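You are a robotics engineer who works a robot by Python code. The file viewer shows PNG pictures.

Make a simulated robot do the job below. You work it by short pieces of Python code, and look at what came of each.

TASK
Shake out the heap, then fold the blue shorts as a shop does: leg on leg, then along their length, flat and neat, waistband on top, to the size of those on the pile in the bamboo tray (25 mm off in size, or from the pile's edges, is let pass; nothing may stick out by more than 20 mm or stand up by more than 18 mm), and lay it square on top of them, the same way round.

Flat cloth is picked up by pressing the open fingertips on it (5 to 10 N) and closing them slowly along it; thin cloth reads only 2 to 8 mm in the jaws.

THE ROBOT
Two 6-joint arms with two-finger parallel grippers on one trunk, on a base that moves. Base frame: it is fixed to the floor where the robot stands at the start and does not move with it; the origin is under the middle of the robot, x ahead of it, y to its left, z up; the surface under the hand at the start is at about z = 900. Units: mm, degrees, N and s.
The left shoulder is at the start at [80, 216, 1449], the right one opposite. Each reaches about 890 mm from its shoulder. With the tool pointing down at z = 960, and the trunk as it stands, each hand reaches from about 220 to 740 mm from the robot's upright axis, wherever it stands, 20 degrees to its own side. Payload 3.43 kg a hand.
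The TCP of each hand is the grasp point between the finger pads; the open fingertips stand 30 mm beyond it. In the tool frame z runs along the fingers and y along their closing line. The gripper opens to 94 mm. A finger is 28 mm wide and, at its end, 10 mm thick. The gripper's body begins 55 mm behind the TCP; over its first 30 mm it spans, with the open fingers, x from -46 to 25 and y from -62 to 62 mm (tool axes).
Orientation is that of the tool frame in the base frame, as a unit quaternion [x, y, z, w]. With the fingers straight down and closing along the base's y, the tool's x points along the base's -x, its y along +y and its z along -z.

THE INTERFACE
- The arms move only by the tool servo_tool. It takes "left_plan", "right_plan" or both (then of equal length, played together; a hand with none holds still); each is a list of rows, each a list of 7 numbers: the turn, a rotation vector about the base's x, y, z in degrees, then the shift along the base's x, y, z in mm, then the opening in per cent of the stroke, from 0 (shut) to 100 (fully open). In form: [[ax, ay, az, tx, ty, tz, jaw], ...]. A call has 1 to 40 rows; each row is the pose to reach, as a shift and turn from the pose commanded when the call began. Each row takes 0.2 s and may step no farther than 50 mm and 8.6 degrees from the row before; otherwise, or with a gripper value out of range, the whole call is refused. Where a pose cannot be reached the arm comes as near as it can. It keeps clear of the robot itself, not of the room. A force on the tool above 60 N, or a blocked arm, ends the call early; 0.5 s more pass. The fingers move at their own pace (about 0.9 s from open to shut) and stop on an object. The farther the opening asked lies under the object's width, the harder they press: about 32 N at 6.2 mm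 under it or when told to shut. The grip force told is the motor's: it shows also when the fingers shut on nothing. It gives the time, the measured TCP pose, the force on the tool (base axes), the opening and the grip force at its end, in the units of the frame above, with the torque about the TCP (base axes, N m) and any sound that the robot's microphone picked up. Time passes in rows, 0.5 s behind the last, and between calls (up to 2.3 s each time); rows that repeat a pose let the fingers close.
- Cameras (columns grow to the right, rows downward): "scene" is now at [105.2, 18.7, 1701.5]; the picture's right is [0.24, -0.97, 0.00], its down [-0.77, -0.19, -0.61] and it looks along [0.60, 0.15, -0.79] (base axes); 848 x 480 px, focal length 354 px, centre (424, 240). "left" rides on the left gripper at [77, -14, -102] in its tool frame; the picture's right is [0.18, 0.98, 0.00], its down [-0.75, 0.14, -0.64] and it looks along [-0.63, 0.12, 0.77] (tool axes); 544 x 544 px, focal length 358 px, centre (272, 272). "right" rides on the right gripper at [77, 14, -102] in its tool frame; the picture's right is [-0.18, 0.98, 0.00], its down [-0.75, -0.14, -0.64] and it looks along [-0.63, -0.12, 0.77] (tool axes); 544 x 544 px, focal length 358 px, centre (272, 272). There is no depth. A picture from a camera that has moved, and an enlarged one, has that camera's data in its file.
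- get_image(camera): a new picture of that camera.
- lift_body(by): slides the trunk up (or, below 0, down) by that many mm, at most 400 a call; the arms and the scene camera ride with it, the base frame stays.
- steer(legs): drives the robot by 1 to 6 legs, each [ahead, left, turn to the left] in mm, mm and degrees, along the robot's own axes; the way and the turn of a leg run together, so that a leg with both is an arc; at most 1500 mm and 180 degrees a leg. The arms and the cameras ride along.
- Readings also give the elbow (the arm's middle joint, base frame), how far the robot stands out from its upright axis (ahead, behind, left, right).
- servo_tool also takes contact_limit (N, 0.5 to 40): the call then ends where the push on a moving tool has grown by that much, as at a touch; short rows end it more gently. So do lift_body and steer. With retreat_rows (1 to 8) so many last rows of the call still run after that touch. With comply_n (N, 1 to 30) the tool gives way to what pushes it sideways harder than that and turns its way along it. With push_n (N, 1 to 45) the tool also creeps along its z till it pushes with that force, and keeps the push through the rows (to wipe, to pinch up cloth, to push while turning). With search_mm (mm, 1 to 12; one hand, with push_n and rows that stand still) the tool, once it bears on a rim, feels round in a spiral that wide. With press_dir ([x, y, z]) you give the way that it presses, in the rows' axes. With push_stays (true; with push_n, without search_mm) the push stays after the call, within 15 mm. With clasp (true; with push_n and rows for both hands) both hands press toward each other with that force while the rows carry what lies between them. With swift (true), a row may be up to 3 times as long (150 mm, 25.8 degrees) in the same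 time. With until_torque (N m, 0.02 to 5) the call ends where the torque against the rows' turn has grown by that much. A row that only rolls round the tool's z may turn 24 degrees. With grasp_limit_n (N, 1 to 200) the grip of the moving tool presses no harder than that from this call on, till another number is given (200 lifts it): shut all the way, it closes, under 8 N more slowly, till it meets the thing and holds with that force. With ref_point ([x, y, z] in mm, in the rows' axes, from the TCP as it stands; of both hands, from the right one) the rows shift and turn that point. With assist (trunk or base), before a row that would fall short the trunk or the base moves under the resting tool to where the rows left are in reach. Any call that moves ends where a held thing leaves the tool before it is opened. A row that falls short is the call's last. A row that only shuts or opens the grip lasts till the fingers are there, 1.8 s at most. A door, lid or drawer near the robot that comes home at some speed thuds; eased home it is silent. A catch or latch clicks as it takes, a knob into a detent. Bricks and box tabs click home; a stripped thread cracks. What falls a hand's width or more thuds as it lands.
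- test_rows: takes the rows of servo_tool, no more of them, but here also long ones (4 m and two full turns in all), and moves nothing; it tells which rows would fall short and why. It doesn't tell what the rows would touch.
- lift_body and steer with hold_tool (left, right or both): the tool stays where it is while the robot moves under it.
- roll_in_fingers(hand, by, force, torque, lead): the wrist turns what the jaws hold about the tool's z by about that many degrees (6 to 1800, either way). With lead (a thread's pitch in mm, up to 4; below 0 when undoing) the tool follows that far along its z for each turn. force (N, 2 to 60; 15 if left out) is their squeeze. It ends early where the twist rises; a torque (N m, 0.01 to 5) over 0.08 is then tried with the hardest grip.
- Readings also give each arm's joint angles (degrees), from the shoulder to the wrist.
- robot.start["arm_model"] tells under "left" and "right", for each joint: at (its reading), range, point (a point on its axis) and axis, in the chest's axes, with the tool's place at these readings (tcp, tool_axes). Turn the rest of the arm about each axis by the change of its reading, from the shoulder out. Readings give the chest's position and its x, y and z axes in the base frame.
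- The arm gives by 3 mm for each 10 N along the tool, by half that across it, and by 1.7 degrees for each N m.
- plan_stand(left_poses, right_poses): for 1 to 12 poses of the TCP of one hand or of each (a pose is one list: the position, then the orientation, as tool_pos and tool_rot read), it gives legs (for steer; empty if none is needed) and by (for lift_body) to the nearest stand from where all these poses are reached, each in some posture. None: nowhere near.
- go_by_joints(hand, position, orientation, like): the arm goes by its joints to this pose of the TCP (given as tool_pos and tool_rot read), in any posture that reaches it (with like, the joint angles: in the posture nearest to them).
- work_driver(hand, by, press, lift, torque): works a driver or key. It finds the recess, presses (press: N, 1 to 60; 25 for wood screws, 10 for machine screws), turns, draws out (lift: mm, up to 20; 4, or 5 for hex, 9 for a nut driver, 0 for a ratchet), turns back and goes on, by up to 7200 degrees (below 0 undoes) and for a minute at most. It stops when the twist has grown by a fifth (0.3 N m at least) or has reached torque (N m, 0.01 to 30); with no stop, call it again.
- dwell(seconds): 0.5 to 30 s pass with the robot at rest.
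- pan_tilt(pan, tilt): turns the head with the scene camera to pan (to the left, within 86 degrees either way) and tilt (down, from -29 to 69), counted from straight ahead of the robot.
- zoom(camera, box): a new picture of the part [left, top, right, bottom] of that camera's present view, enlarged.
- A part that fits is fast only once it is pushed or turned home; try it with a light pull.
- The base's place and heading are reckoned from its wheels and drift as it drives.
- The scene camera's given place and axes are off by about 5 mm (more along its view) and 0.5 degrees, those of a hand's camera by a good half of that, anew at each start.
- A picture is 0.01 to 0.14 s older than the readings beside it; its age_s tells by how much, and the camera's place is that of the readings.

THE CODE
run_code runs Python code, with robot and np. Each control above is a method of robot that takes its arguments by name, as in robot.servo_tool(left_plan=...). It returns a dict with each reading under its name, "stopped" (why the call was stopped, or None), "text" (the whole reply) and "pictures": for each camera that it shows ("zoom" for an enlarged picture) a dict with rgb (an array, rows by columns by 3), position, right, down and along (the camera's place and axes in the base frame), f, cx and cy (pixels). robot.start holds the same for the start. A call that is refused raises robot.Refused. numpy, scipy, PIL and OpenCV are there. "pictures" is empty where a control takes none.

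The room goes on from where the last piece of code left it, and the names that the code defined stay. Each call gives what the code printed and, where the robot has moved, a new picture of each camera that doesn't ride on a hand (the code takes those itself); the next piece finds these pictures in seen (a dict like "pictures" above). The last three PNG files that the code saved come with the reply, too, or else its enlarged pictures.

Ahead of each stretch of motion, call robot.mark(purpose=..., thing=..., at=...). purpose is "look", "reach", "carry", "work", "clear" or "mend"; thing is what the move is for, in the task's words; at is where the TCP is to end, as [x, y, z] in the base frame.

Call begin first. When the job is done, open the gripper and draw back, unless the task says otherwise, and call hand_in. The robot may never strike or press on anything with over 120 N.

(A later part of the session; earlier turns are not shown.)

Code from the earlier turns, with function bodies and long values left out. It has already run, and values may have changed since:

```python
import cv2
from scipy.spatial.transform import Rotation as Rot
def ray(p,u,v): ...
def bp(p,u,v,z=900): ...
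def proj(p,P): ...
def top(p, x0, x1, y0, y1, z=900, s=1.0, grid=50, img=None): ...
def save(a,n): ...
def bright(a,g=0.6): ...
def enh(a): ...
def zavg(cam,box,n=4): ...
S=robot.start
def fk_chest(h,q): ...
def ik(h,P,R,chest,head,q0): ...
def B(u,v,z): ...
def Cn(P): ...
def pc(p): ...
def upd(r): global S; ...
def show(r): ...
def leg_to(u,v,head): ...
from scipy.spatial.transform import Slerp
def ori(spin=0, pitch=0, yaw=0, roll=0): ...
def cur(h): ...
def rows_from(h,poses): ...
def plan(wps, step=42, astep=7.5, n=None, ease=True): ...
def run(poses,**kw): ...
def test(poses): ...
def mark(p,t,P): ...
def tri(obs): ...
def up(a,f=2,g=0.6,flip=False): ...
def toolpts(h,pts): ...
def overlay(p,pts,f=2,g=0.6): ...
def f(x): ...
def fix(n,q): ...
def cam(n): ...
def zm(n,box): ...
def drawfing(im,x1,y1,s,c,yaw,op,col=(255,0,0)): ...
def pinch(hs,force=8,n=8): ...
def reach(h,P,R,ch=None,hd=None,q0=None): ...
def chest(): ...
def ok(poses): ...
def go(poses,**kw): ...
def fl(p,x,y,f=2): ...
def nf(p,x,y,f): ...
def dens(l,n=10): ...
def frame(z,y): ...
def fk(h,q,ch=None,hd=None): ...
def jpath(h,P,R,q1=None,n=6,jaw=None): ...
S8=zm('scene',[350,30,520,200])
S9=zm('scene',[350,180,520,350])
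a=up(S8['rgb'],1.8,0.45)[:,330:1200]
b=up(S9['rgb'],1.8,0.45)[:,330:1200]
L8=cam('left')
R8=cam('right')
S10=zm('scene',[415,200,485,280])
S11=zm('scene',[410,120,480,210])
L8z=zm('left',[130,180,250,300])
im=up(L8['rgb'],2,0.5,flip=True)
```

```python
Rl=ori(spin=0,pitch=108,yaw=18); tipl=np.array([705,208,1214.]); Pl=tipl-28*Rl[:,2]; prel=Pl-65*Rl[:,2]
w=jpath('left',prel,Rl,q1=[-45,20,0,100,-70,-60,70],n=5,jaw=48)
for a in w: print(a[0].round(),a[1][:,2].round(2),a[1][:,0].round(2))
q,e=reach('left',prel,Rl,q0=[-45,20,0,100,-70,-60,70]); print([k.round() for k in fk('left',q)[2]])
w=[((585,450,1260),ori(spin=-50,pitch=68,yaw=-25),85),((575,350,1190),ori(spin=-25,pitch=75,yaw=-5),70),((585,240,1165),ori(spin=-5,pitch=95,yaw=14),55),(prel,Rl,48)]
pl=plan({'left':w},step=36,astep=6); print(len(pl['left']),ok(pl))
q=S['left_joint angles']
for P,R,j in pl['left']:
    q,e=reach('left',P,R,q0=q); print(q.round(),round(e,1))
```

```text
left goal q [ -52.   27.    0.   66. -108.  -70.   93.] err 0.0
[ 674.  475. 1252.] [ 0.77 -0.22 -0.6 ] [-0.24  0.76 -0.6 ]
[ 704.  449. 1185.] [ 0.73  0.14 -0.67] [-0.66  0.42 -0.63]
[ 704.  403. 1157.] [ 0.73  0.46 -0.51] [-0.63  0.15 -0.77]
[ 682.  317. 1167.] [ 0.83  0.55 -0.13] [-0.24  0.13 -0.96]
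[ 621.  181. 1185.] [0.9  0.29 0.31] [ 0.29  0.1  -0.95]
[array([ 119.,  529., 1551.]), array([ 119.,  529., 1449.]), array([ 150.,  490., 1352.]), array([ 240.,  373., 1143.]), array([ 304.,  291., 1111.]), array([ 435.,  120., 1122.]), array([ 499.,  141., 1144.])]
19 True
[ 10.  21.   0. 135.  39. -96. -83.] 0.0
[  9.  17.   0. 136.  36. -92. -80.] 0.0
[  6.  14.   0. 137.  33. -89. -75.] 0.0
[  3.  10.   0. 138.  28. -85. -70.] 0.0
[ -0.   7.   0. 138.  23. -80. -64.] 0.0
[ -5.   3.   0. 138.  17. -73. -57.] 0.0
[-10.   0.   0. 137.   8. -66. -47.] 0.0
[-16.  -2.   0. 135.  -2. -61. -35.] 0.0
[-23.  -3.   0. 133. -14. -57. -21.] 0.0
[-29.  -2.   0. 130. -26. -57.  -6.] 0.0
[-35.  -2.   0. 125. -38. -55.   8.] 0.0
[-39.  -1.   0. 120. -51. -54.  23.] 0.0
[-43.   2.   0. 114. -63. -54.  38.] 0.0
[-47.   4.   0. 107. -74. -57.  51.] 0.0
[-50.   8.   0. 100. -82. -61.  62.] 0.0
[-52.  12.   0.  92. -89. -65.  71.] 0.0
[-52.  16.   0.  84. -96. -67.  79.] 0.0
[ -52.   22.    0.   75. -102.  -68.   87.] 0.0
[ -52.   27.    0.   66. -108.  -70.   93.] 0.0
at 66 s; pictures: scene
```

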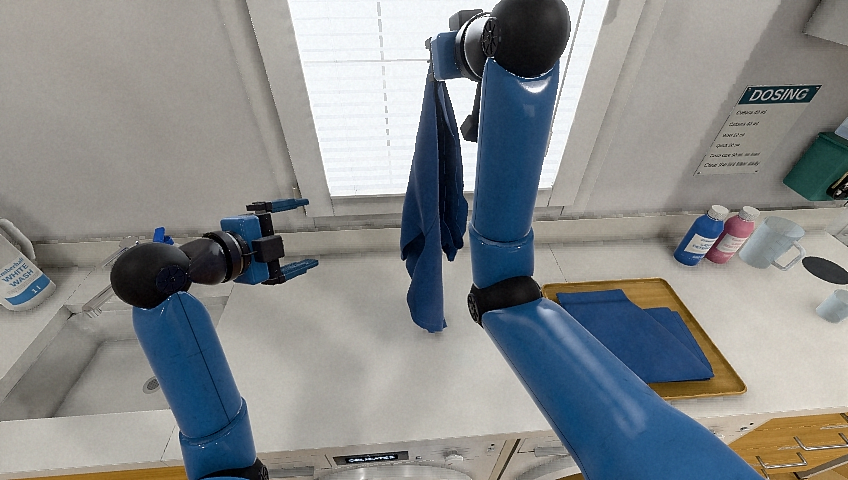

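```python
prel=Pl-80*Rl[:,2]
w[-1]=(prel,Rl,48); w[-2]=((580,240,1160),w[-2][1],55)
pl=plan({'left':w},step=36,astep=6)
mark("reach","blue shorts, other end of the waistband",Pl)
r=go(pl)
L9=cam('left'); S12=zm('scene',[405,200,495,290])
save(up(L9['rgb'],2,0.55,flip=True),"z1.png"); save(up(S12['rgb'],2,0.5)[:,300:1400],"z2.png")
```

```text
stopped: None t 71.3
left C [ 607.2  176.2 1180. ] F [-3.5  0.1  2.3] w 45.1 g 0.1 q [-53.8, 26.2, 0.0, 66.3, -108.2, -72.0, 93.3]
right C [ 700.   238.6 1559.7] F [-3.3 -1.3 -0.4] w 3.1 g 32.1 q [-12.9, 64.1, 0.0, 110.9, 2.3, -107.0, -0.4]
at 73 s; pictures: scene, z1.png, z2.png
```

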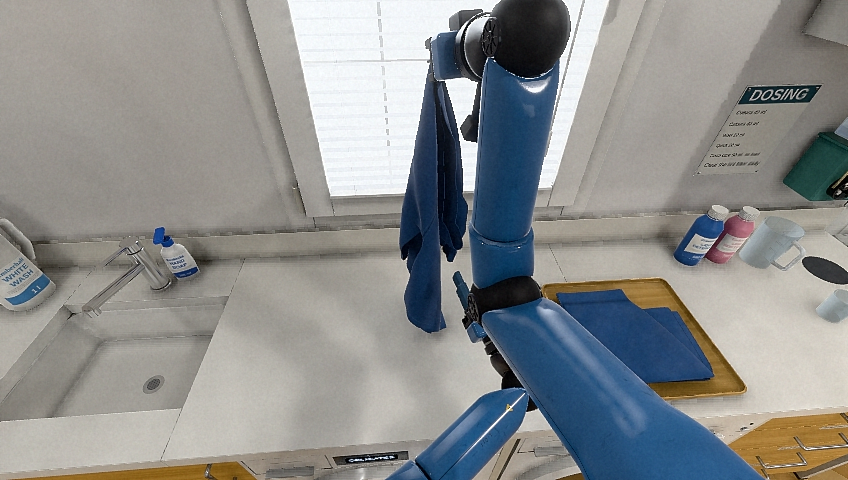

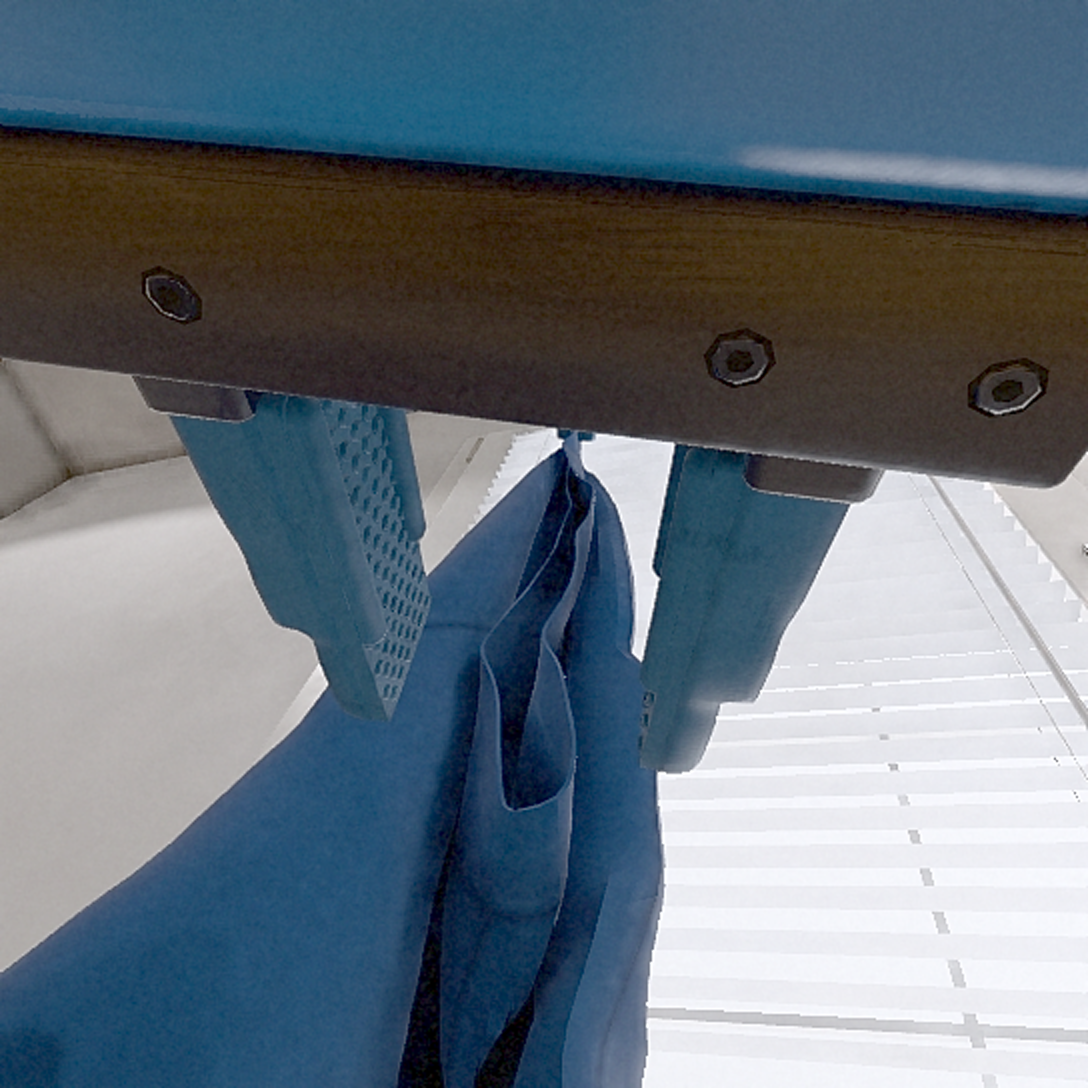

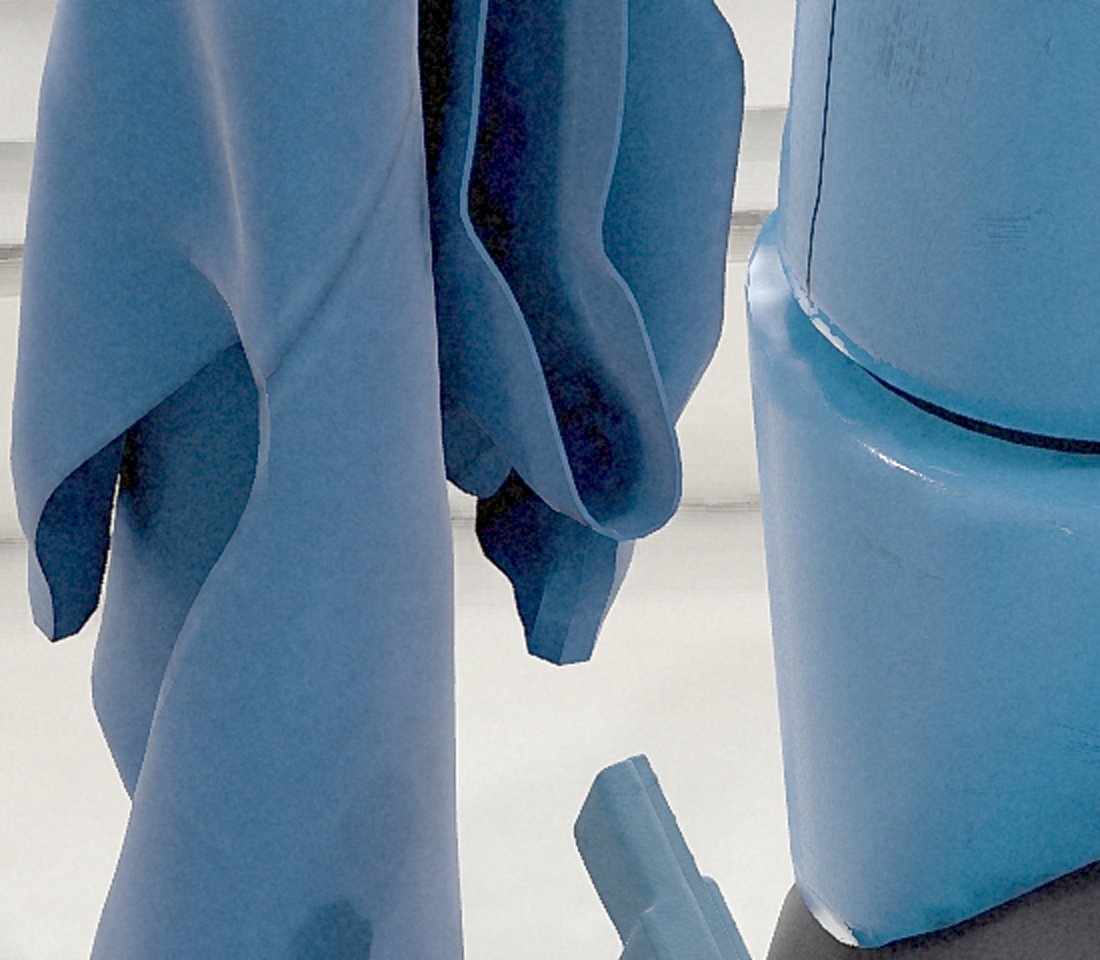

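```python
L9z=zm('left',[215,10,355,170]); 
g=L9z['rgb'].astype(np.float32).sum(-1); g=cv2.GaussianBlur(g,(0,0),1.2); hp=g/cv2.GaussianBlur(g,(0,0),14)
e=np.clip((hp-0.85)/0.3,0,1); e=np.repeat((e*255).astype(np.uint8)[...,None],3,-1)
save(up(e,2,1,flip=True),"z2.png"); save(up(L9z['rgb'],2,0.5,flip=True),"z1.png")
print(tri([nf(S12,300+625,538,2),fl(L9,520,810)]),tri([nf(S12,300+465,215,2),fl(L9,483,650)]),tri([nf(S12,300+603,245,2),fl(L9,545,635)]),tri([nf(S12,300+680,480,2),fl(L9,573,780)]))
```

```text
(array([ 683.3,  201.4, 1198.4]), [array([-1.7,  0.7]), array([-1.5,  0.3])]) (array([ 691.8,  234.6, 1275.5]), [array([-1. ,  0.4]), array([-0.6,  0.1])]) (array([ 685.5,  209.3, 1272.3]), [array([-0.1,  0. ]), array([-0.2,  0. ])]) (array([ 686.8,  190.5, 1210.3]), [array([-0.9,  0.3]), array([-0.8,  0.2])])
at 73 s; pictures: z2.png, z1.png
```

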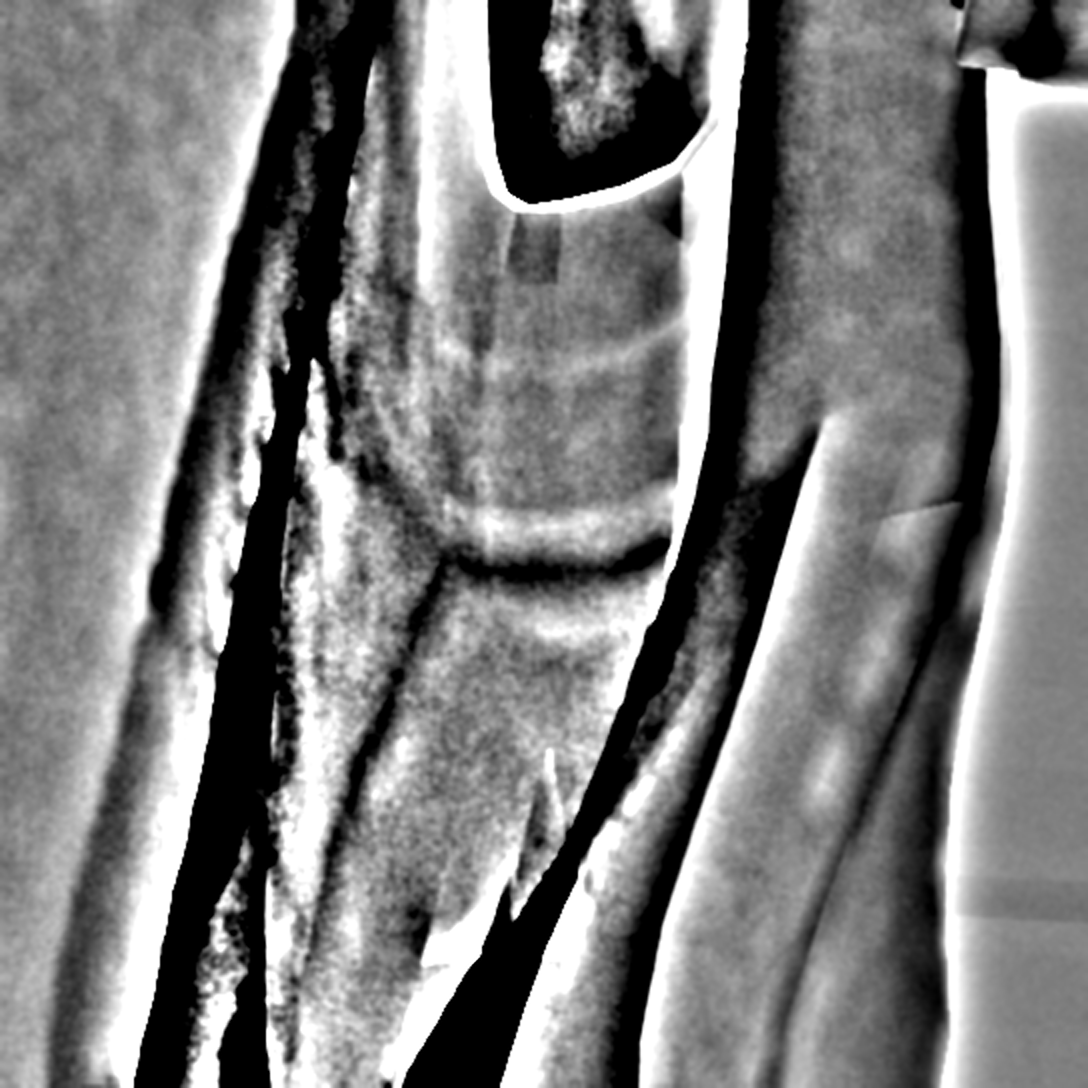

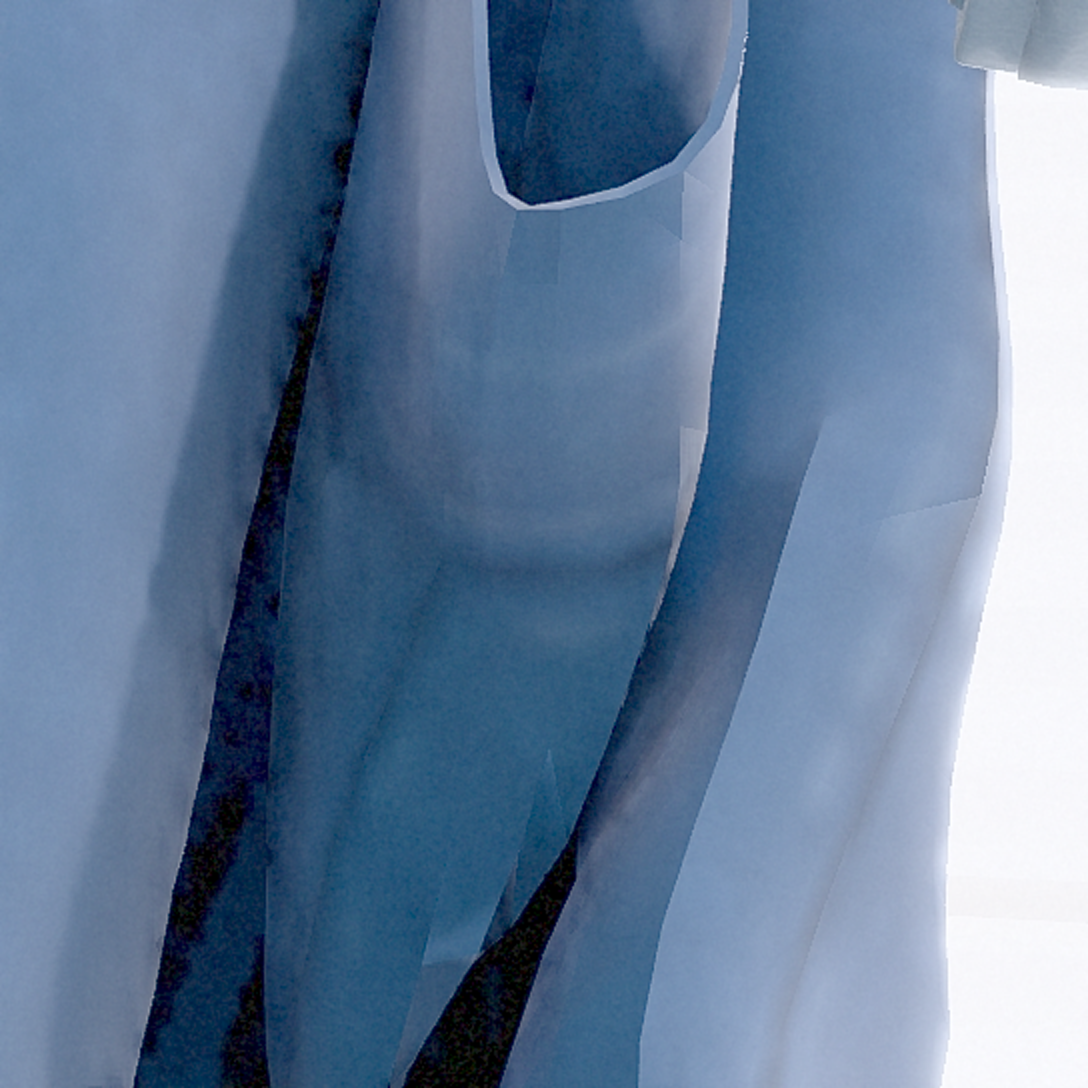

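```python
nose=np.array([683.5,199,1199.]); p,u_,v_=fl(L9z,530,570); d=ray(p,u_,v_); o=p['position']
for t in np.arange(120,260,0.5):
    X=o+d*t
    if abs(np.linalg.norm(X-nose)-38)<0.3: print(X.round())
p,u_,v_=nf(S12,300+505,470,2); print(tri([(p,u_,v_),fl(L9z,420,545)]))
```

```text
[ 672.  193. 1163.]
[ 718.  213. 1192.]
[ 718.  213. 1192.]
(array([ 713. ,  220.4, 1190.9]), [array([ 0.8, -0.4]), array([ 1.9, -0.4])])
at 73 s; pictures: none, as the robot has not moved
```

```python
Rl=ori(spin=0,pitch=106,yaw=19); Pl=np.array([706,210,1214.])-28*Rl[:,2]; P0=cur('left')[0]
r=go({'left':[(P0+(Pl-P0)*k,Rl,j) for k,j in ((0.2,48),(0.5,48),(0.75,46),(0.93,45),(1,42),(1,0),(1,0))]})
L10=cam('left'); S13=zm('scene',[405,200,495,290])
save(up(L10['rgb'],2,0.55,flip=True),"z1.png"); save(up(S13['rgb'],2,0.5)[:,300:1400],"z2.png")
```

```text
stopped: None t 75.2
left C [ 680.5  201.9 1206.1] F [-3.7  0.2  1.3] w 6.0 g 30.9 q [-46.3, 32.0, 0.0, 62.5, -105.8, -65.3, 92.8]
right C [ 699.6  239.3 1560. ] F [-4.1 -2.   0. ] w 3.1 g 31.9 q [-12.9, 64.1, 0.0, 110.9, 2.3, -107.0, -0.4]
at 76 s; pictures: scene, z1.png, z2.png
```

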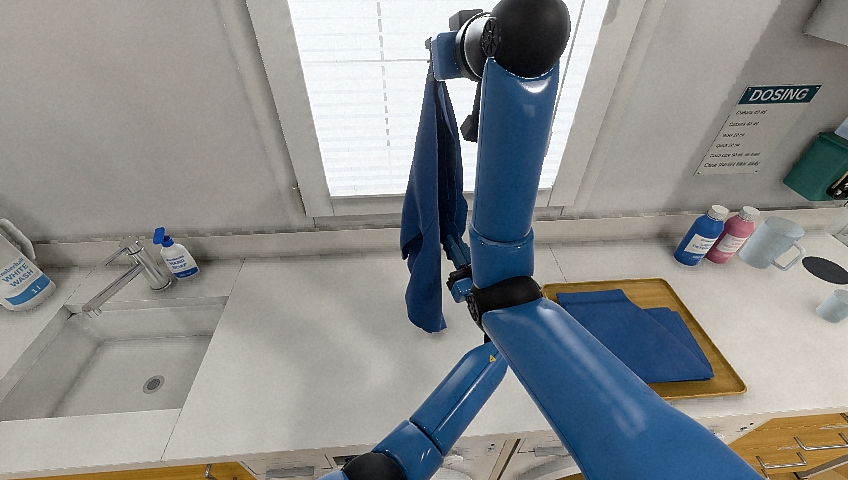

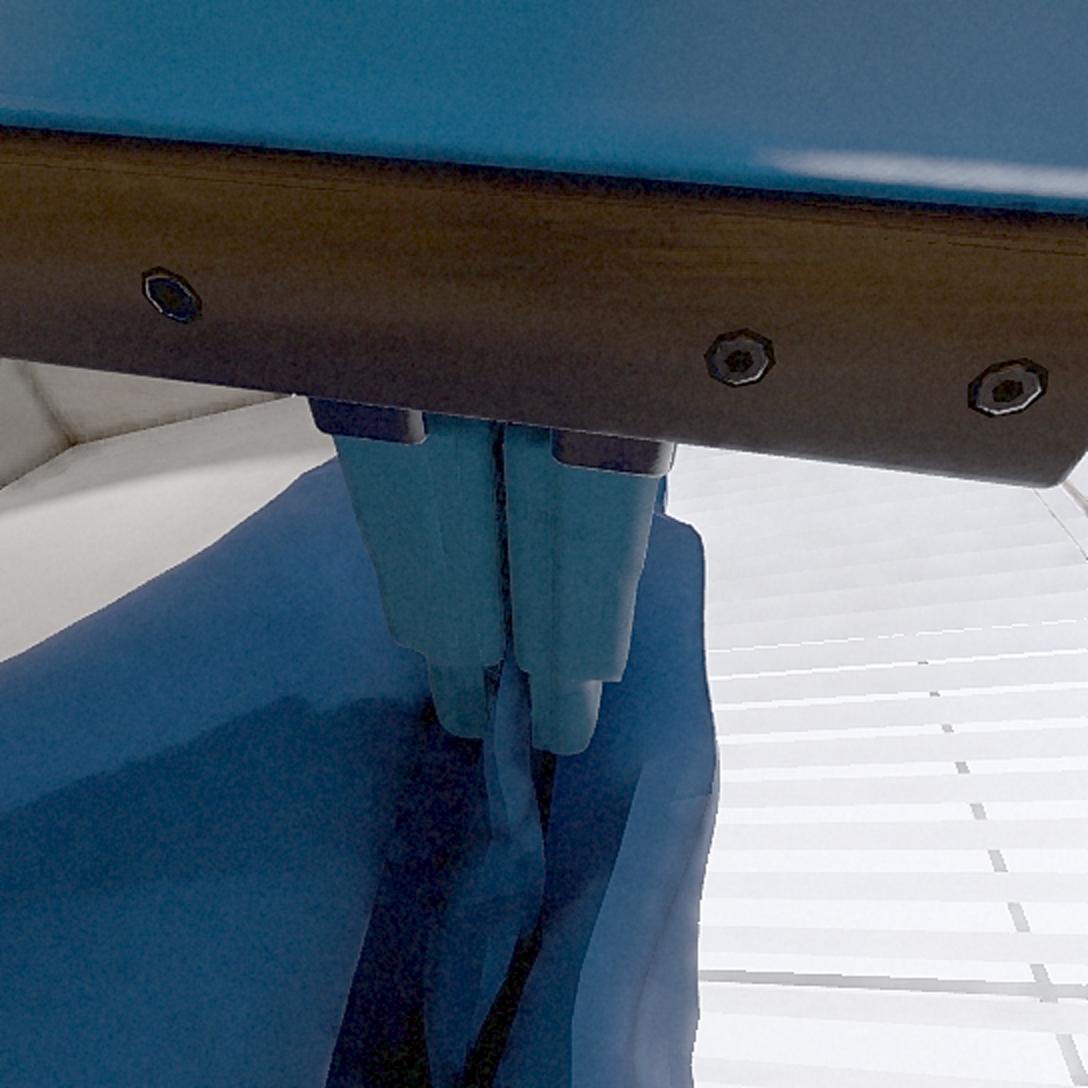

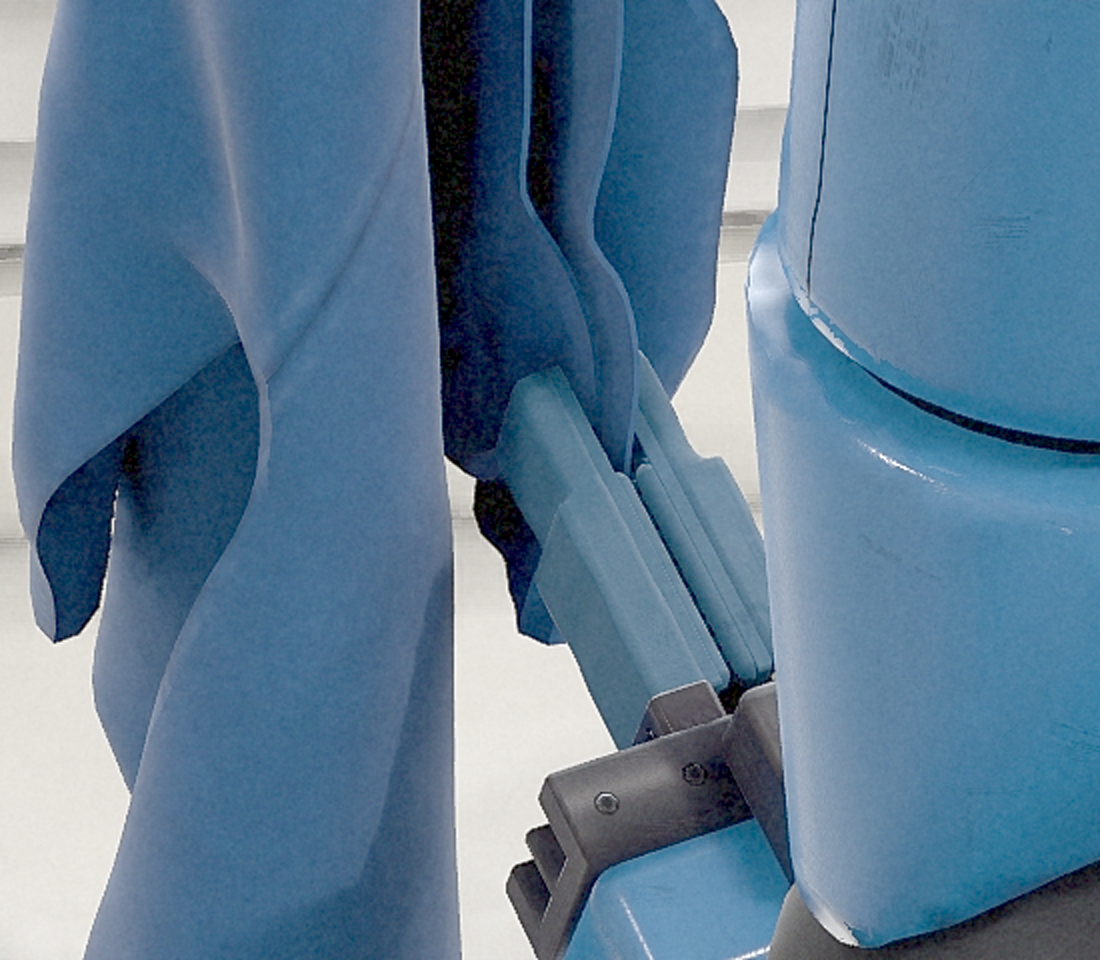

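```python
GP=18.0
def tcp_for(G,R): return np.array(G,float)-GP*R[:,2]
def grip(h):
    P,R=cur(h); return P+GP*R[:,2]
print(grip('left'),grip('right'),np.linalg.norm(grip('left')-grip('right')))
def OR(b,rl=40): return ori(spin=-90,roll=rl,pitch=b)
def OL(b,rl=-27): return ori(spin=-90,roll=rl,pitch=b)
for u,z in ((700,1450),(900,1400),(650,1150),(430,940)):
    for b in (30,40,50,60,70):
        qa,ea=reach('right',tcp_for((u,150,z),OR(b)),OR(b),q0=[0,40,0,100,40,-90,70]); qb,eb=reach('left',tcp_for((u,495,z),OL(b)),OL(b),q0=[0,40,0,100,30,-90,-90])
        print(u,z,b,qa.round(),round(ea),qb.round(),round(eb))
```

```text
[ 696.78291122  207.57791211 1211.12081422] [ 715.72697793  243.67233013 1553.27018509] 344.5691173914084
700 1450 30 [  11.   61.    0.   94.   56. -115.  112.] 19 [  10.   61.    0.   98.   44. -115.  -72.] 44
700 1450 40 [  11.   60.    0.   99.   53. -115.  107.] 0 [   9.   58.    0.  104.   41. -115.  -76.] 22
700 1450 50 [  12.   55.    0.  105.   52. -108.  101.] 0 [   9.   56.    0.  110.   37. -114.  -79.] 0
700 1450 60 [  12.   51.    0.  110.   51. -101.   94.] 0 [   9.   51.    0.  116.   37. -106.  -84.] 0
700 1450 70 [ 12.  46.   0. 114.  51. -93.  87.] 0 [ 10.  45.   0. 120.  36. -96. -90.] 0
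900 1400 30 [  7.  92.   0.  12.  43. -80.  75.] 17 [   5.   94.    0.   12.   30.  -79. -101.] 8
900 1400 40 [  8.  87.   0.  22.  46. -79.  70.] 0 [  6.  80.   0.  40.  31. -84. -99.] 0
900 1400 50 [  8.  75.   0.  44.  47. -79.  71.] 0 [   6.   71.    0.   55.   32.  -81. -100.] 0
900 1400 60 [  8.  68.   0.  54.  50. -74.  66.] 0 [   6.   65.    0.   65.   34.  -74. -104.] 0
900 1400 70 [  8.  63.   0.  60.  53. -68.  59.] 0 [   6.   59.    0.   71.   37.  -66. -109.] 0
650 1150 30 [  12.   24.    0.  104.   46. -102.   88.] 0 [   9.   24.    0.  109.   32. -105.  -90.] 0
650 1150 40 [ 12.  19.   0. 108.  47. -94.  81.] 0 [  9.  18.   0. 114.  33. -95. -95.] 0
650 1150 50 [ 13.  15.   0. 110.  49. -86.  73.] 0 [  10.   13.    0.  117.   35.  -85. -101.] 0
650 1150 60 [ 13.  11.   0. 111.  53. -77.  63.] 0 [  11.    8.    0.  118.   38.  -73. -109.] 0
650 1150 70 [ 14.   7.   0. 110.  59. -69.  51.] 0 [  11.    3.    0.  117.   44.  -61. -119.] 0
430 940 30 [ 22. -18.   0. 114.  48. -87.  58.] 0 [  17.  -21.    0.  121.   35.  -81. -115.] 0
430 940 40 [ 25. -21.   0. 113.  53. -81.  47.] 0 [  20.  -26.    0.  120.   41.  -71. -126.] 0
430 940 50 [ 27. -24.   0. 111.  60. -75.  33.] 0 [  23.  -29.    0.  117.   51.  -62. -140.] 0
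430 940 60 [ 29. -26.   0. 108.  69. -72.  19.] 0 [  26.  -31.    0.  113.   63.  -56. -157.] 0
430 940 70 [ 31. -26.   0. 103.  78. -71.   4.] 0 [  27.  -32.    0.  109.   76.  -54. -172.] 6
at 76 s; pictures: none, as the robot has not moved
```

```python
def slerp(Ra,Rb,t): return Slerp([0,1],Rot.from_matrix([Ra,Rb]))(t).as_matrix()
Ra,Rb=cur('right')[1],OR(55); La,Lb=cur('left')[1],OL(55)
gl=[(640,235,1207),(610,335,1245),(640,450,1360),(700,492,1470)]; gr=[(712,238,1532),(708,215,1515),(703,175,1490),(700,152,1470)]
ts=[0.12,0.38,0.72,1]
wl=[(tcp_for(g,slerp(La,Lb,t)),slerp(La,Lb,t),0) for g,t in zip(gl,ts)]
wr=[(tcp_for(g,slerp(Ra,Rb,t)),slerp(Ra,Rb,t),0) for g,t in zip(gr,ts)]
pl=plan({'left':wl,'right':wr},step=34,astep=6.5)
print([round(np.linalg.norm((a[0]+GP*a[1][:,2])-(b[0]+GP*b[1][:,2]))) for a,b in zip(pl['left'],pl['right'])])
mark("work","blue shorts, spread the waistband",wl[-1][0])
r=go(pl)
```

```text
[340, 335, 331, 326, 320, 315, 310, 306, 303, 304, 308, 311, 316, 322, 328, 334, 340]
stopped: None t 80.6
left C [ 687.3  499.3 1480.2] F [-3.3 -1.6  0.8] w 6.0 g 30.7 q [8.5, 56.9, 0.0, 111.7, 36.9, -112.0, -80.1]
right C [ 689.3  140.3 1477.9] F [-3.6 -1.4  0.3] w 3.1 g 32.3 q [11.5, 56.0, 0.0, 106.8, 51.9, -106.3, 99.0]
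at 81 s; pictures: scene
```

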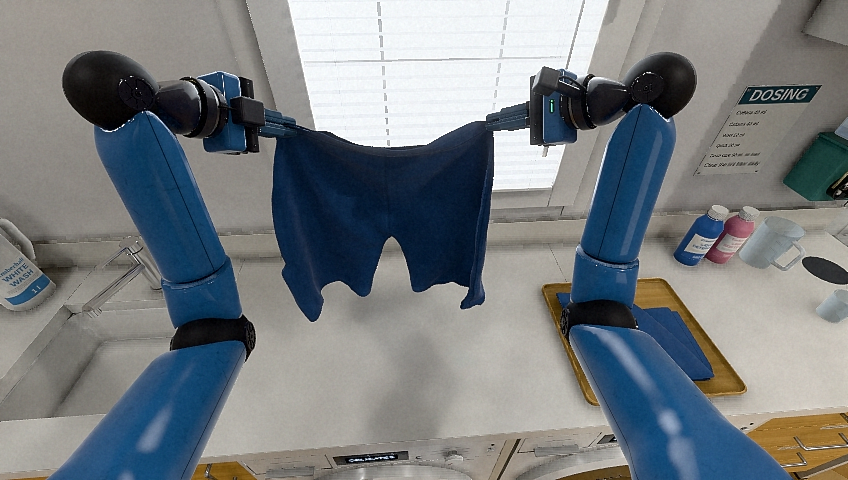

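```python
S14=zm('scene',[250,105,520,335]); save(up(S14['rgb'],2,0.45)[:,200:1500],"z1.png")
L11=cam('left'); R11=cam('right'); save(np.hstack([up(L11['rgb'],1.5,0.5,flip=True),up(R11['rgb'],1.5,0.5,flip=True)]),"z2.png")
```

```text
at 86 s; pictures: z1.png, z2.png
```

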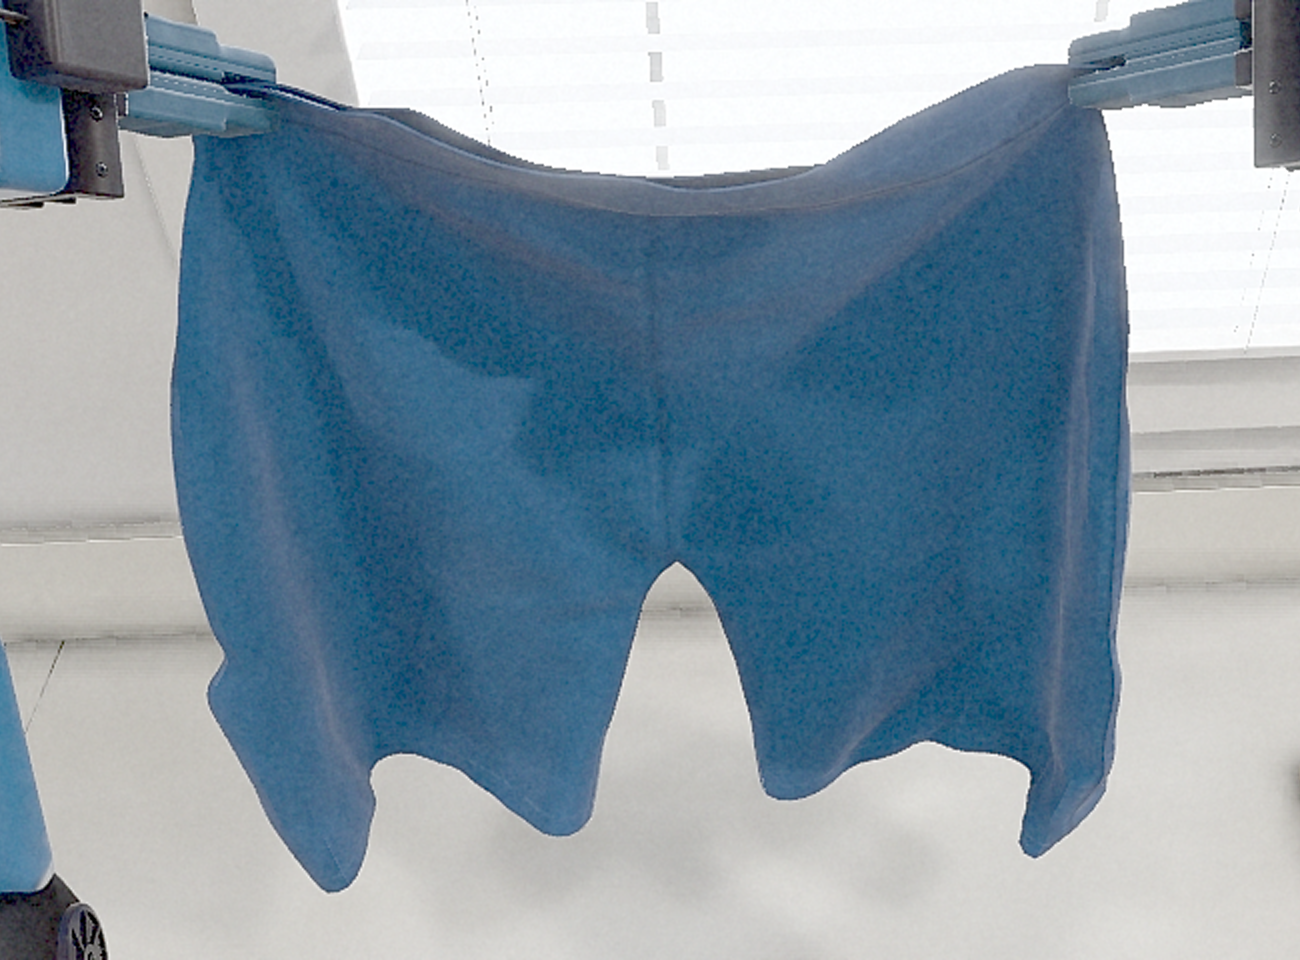

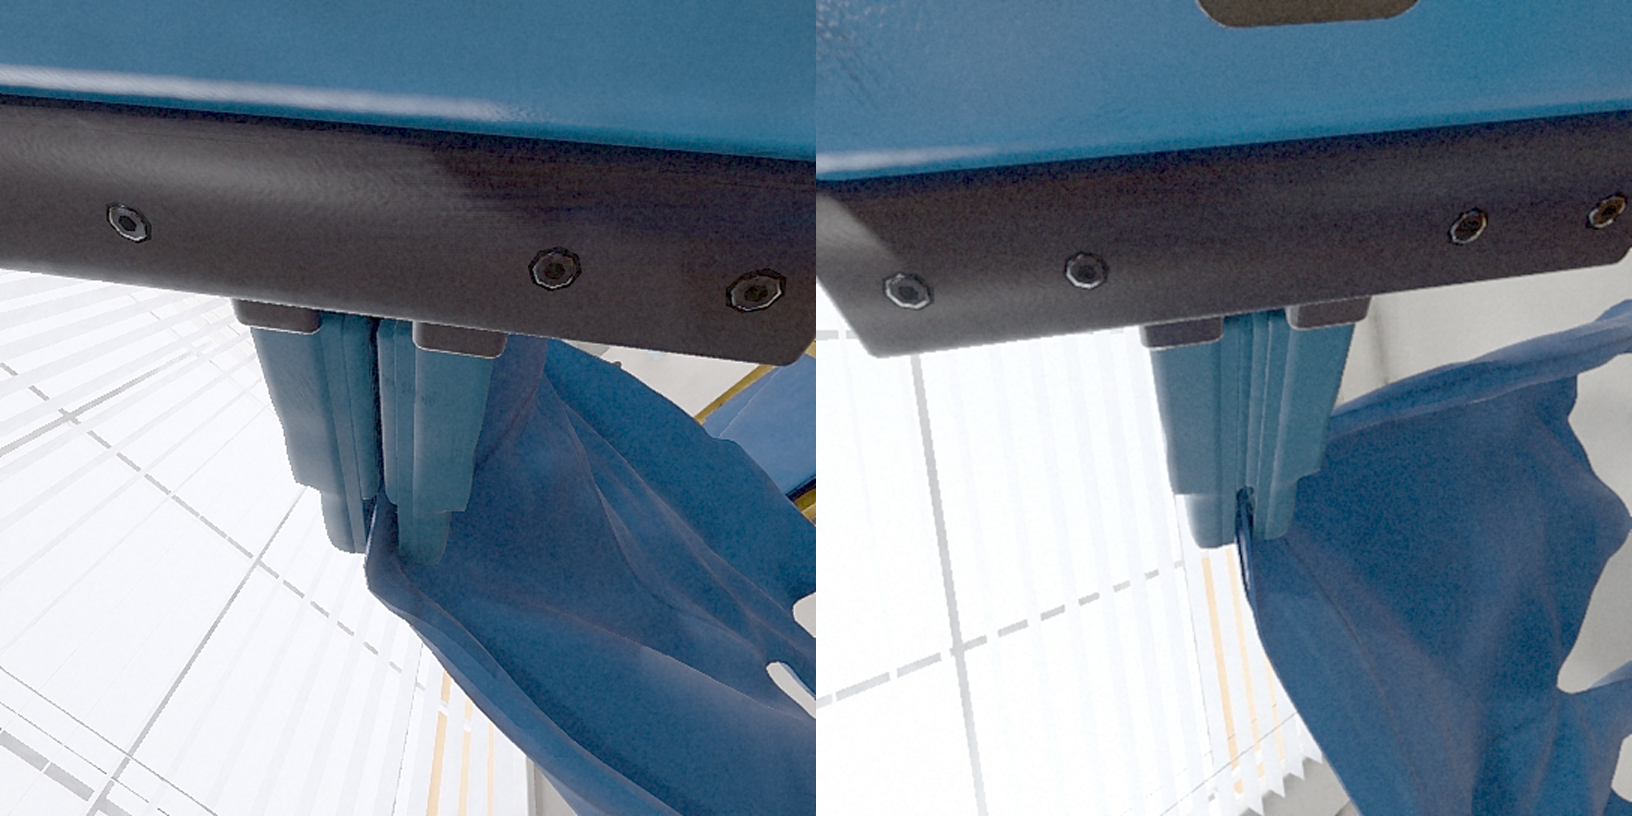

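```python
def chain_sim(rows,start,L=465,n=20,drag=1.0,mu=0.5,T_extra=1.0,edge=422,tau=0.09):
    dt=0.002; l=L/n
    x=np.stack([np.full(n+1,float(start[0])),start[1]-l*np.arange(n+1)],1); v=np.zeros_like(x)
    pts=np.array([start]+list(rows),float); ts=np.arange(len(pts))*0.2
    a=np.array(start,float); b=a.copy(); hist=[]
    for k in range(int((ts[-1]+T_extra)/dt)):
        t=k*dt; aim=np.array([np.interp(t-0.07,ts,pts[:,i]) for i in (0,1)])
        a+=(aim-a)*dt/tau; b+=(a-b)*dt/tau
        tg=np.gradient(x,axis=0); tg/=np.linalg.norm(tg,axis=1)[:,None]; nr=np.stack([-tg[:,1],tg[:,0]],1)
        vn=(v*nr).sum(1); v+=dt*(np.array([0,-9810.])-drag*1.2e-3*(np.abs(vn)*vn)[:,None]*nr-0.3*v)
        xp=x+v*dt; xp[0]=b; pen=np.zeros(n+1)
        for it in range(14):
            for par in (0,1):
                i=np.arange(par,n,2); d=xp[i+1]-xp[i]; ln=np.linalg.norm(d,axis=1)[:,None]; c=d*(1-l/ln)*0.5
                xp[i]+=c; xp[i+1]-=c; xp[0]=b
            m=(xp[:,1]<903)&(xp[:,0]>edge); pen[m]+=903-xp[m,1]; xp[m,1]=903
            xp[:,0]=np.minimum(xp[:,0],990)
        m=pen>0; dx=xp[:,0]-x[:,0]; xp[m,0]-=np.sign(dx[m])*np.minimum(np.abs(dx[m]),mu*pen[m])
        v=(xp-x)/dt; x=xp
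        if k%50==0: hist.append(x.copy())
    return hist
def draw(hs):
    ims=[]
    for h in hs:
        im=np.full((640,720,3),255,np.uint8); cv2.line(im,(122,620),(700,620),(0,0,0),1); cv2.line(im,(690,0),(690,620),(0,0,0),1)
        for i,x in enumerate(h):
            c=(int(255*i/len(h)),0,int(255-255*i/len(h))); cv2.polylines(im,[np.stack([x[:,0]-300,1520-x[:,1]],1).astype(np.int32)],False,c,1)
        ims.append(im)
    return np.hstack(ims)
rows=[(640,1450),(570,1430),(560,1430),(700,1440),(840,1400),(800,1280),(690,1180),(580,1085),(490,1000),(440,950),(420,930)]
hs=[chain_sim(rows,(700,1470),drag=d) for d in (0,1)]
save(draw(hs),"t.png"); print([h[-1][[0,10,-1]].round() for h in hs])
```

```text
[array([[420., 930.],
       [638., 903.],
       [824., 903.]]), array([[420., 930.],
       [648., 903.],
       [741., 903.]])]
at 86 s; pictures: t.png
```

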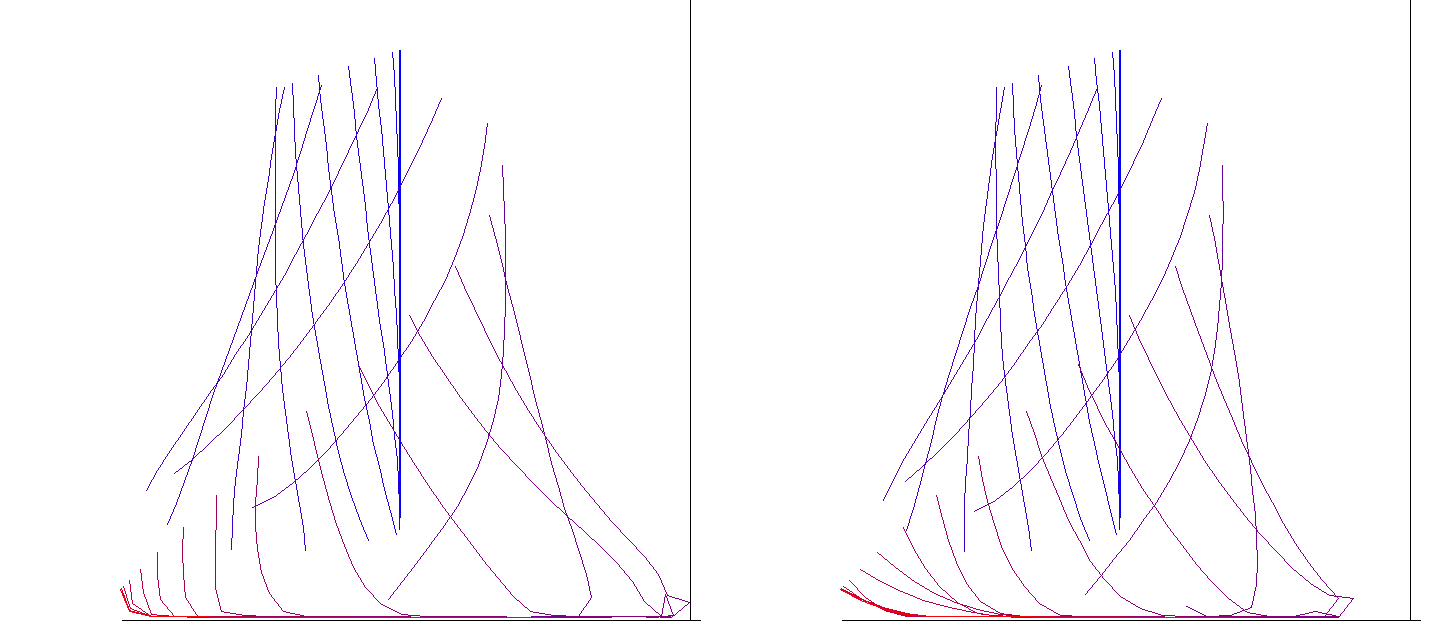

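```python
c1=[(650,1470),(620,1470),(680,1480),(800,1480),(800,1420),(710,1305),(610,1195),(520,1090),(460,1005),(425,955),(412,935)]
c2=[(640,1470),(590,1470),(620,1470),(740,1480),(780,1450),(700,1330),(610,1215),(530,1105),(465,1010),(425,955),(412,935)]
hs=[chain_sim(c,(700,1470),drag=0.5,T_extra=0.6) for c in (c1,c2)]
save(draw(hs),"t.png"); print([(h[-1][[0,10,-1]].round(),max(x[:,0].max() for x in h)) for h in hs])
```

```text
[(array([[412., 936.],
       [583., 903.],
       [816., 903.]]), np.float64(959.2538201828455)), (array([[412., 936.],
       [587., 903.],
       [819., 903.]]), np.float64(943.0665505871449))]
at 86 s; pictures: t.png
```

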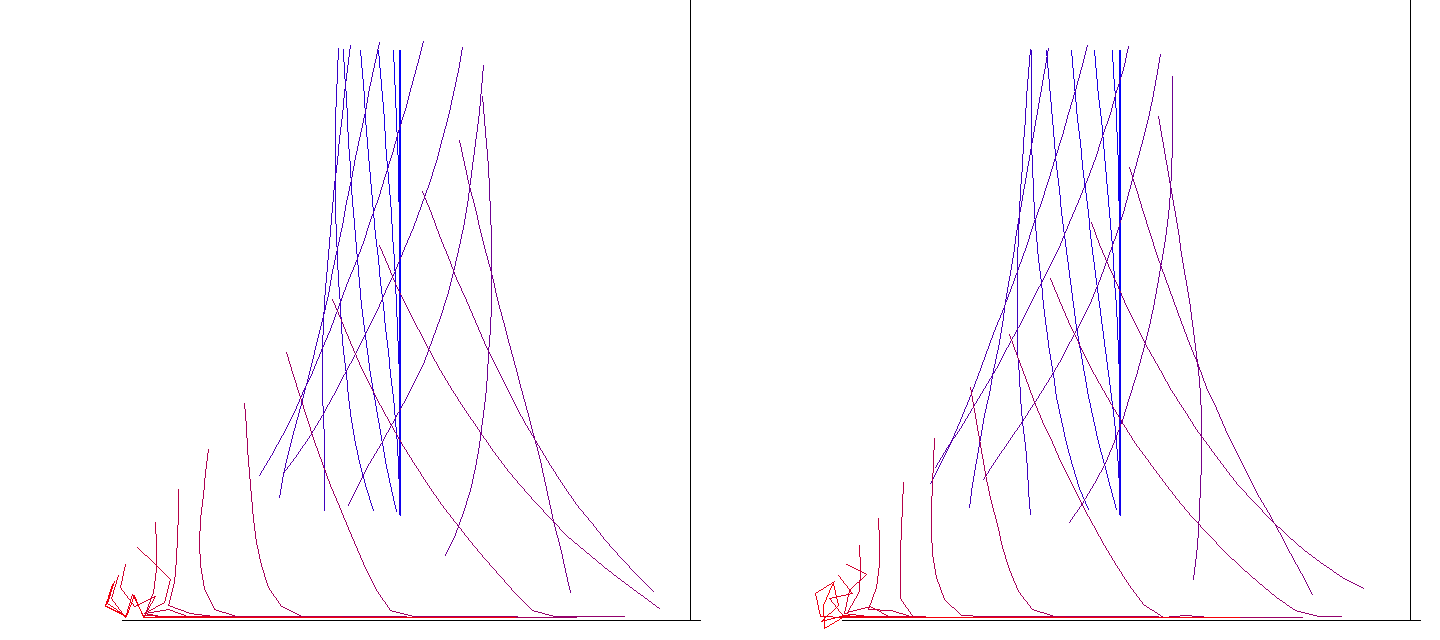

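```python
VC=322.0; HW=176.0
def both(u,z,b,hw=None,vc=None,j=0):
    hw=HW if hw is None else hw; vc=VC if vc is None else vc
    return (tcp_for((u,vc+hw,z),OL(b)),OL(b),j),(tcp_for((u,vc-hw,z),OR(b)),OR(b),j)
def pair(lst):
    l=[both(*a) for a in lst]; return {'left':[x[0] for x in l],'right':[x[1] for x in l]}
pl=pair([(700,1475,58,173),(700,1480,60,176),(725,1550,68),(680,1450,58),(725,1550,68),(680,1450,58),(725,1550,68),(685,1455,58),(700,1475,60),(700,1475,60)])
mark("work","blue shorts, shake them out",pl['left'][-1][0])
r=go(pl,swift=True)
```

```text
stopped: None t 89.9
left C [ 685.8  506.1 1483. ] F [-2.6 -1.1  1.6] w 6.0 g 29.8 q [9.7, 54.7, 0.0, 114.3, 37.6, -107.8, -82.9]
right C [ 687.6  134.9 1482.4] F [-4.4 -1.8  0.1] w 3.1 g 32.4 q [12.4, 54.3, 0.0, 109.2, 52.1, -102.8, 96.3]
at 90 s; pictures: scene
```

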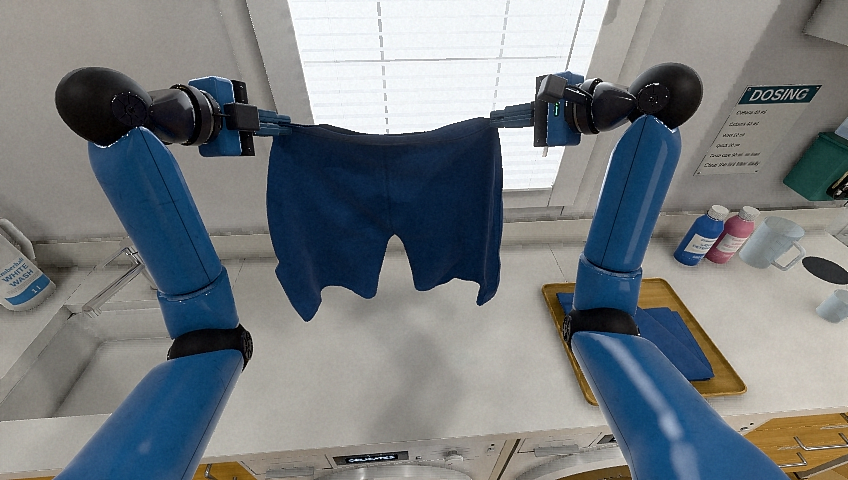

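```python
S14=zm('scene',[250,105,520,335]); save(up(S14['rgb'],2,0.45)[:,200:1500],"z1.png")
c1=[(650,1475),(620,1475),(680,1485),(800,1485),(810,1420),(745,1295),(675,1180),(620,1110),(580,1070),(555,1045)]
c2=[(650,1475),(620,1475),(680,1485),(800,1485),(800,1430),(725,1305),(660,1185),(615,1100),(575,1060),(550,1040)]
hs=[chain_sim(c,(700,1475),drag=d,T_extra=0.6,mu=0.4) for c,d in ((c1,1),(c2,0.3))]
save(draw(hs),"t.png"); print([(h[-1][[0,10,-1]].round(),max(x[:,0].max() for x in h)) for h in hs])
print(bp(S14,*(np.array([200+340,890])/2),990))
```

```text
[(array([[ 556., 1046.],
       [ 672.,  903.],
       [ 905.,  903.]]), np.float64(964.0595571000187)), (array([[ 551., 1041.],
       [ 647.,  903.],
       [ 880.,  903.]]), np.float64(976.8963774102293))]
[684.05571243 547.61388216 990.        ]
at 92 s; pictures: z1.png, t.png
```

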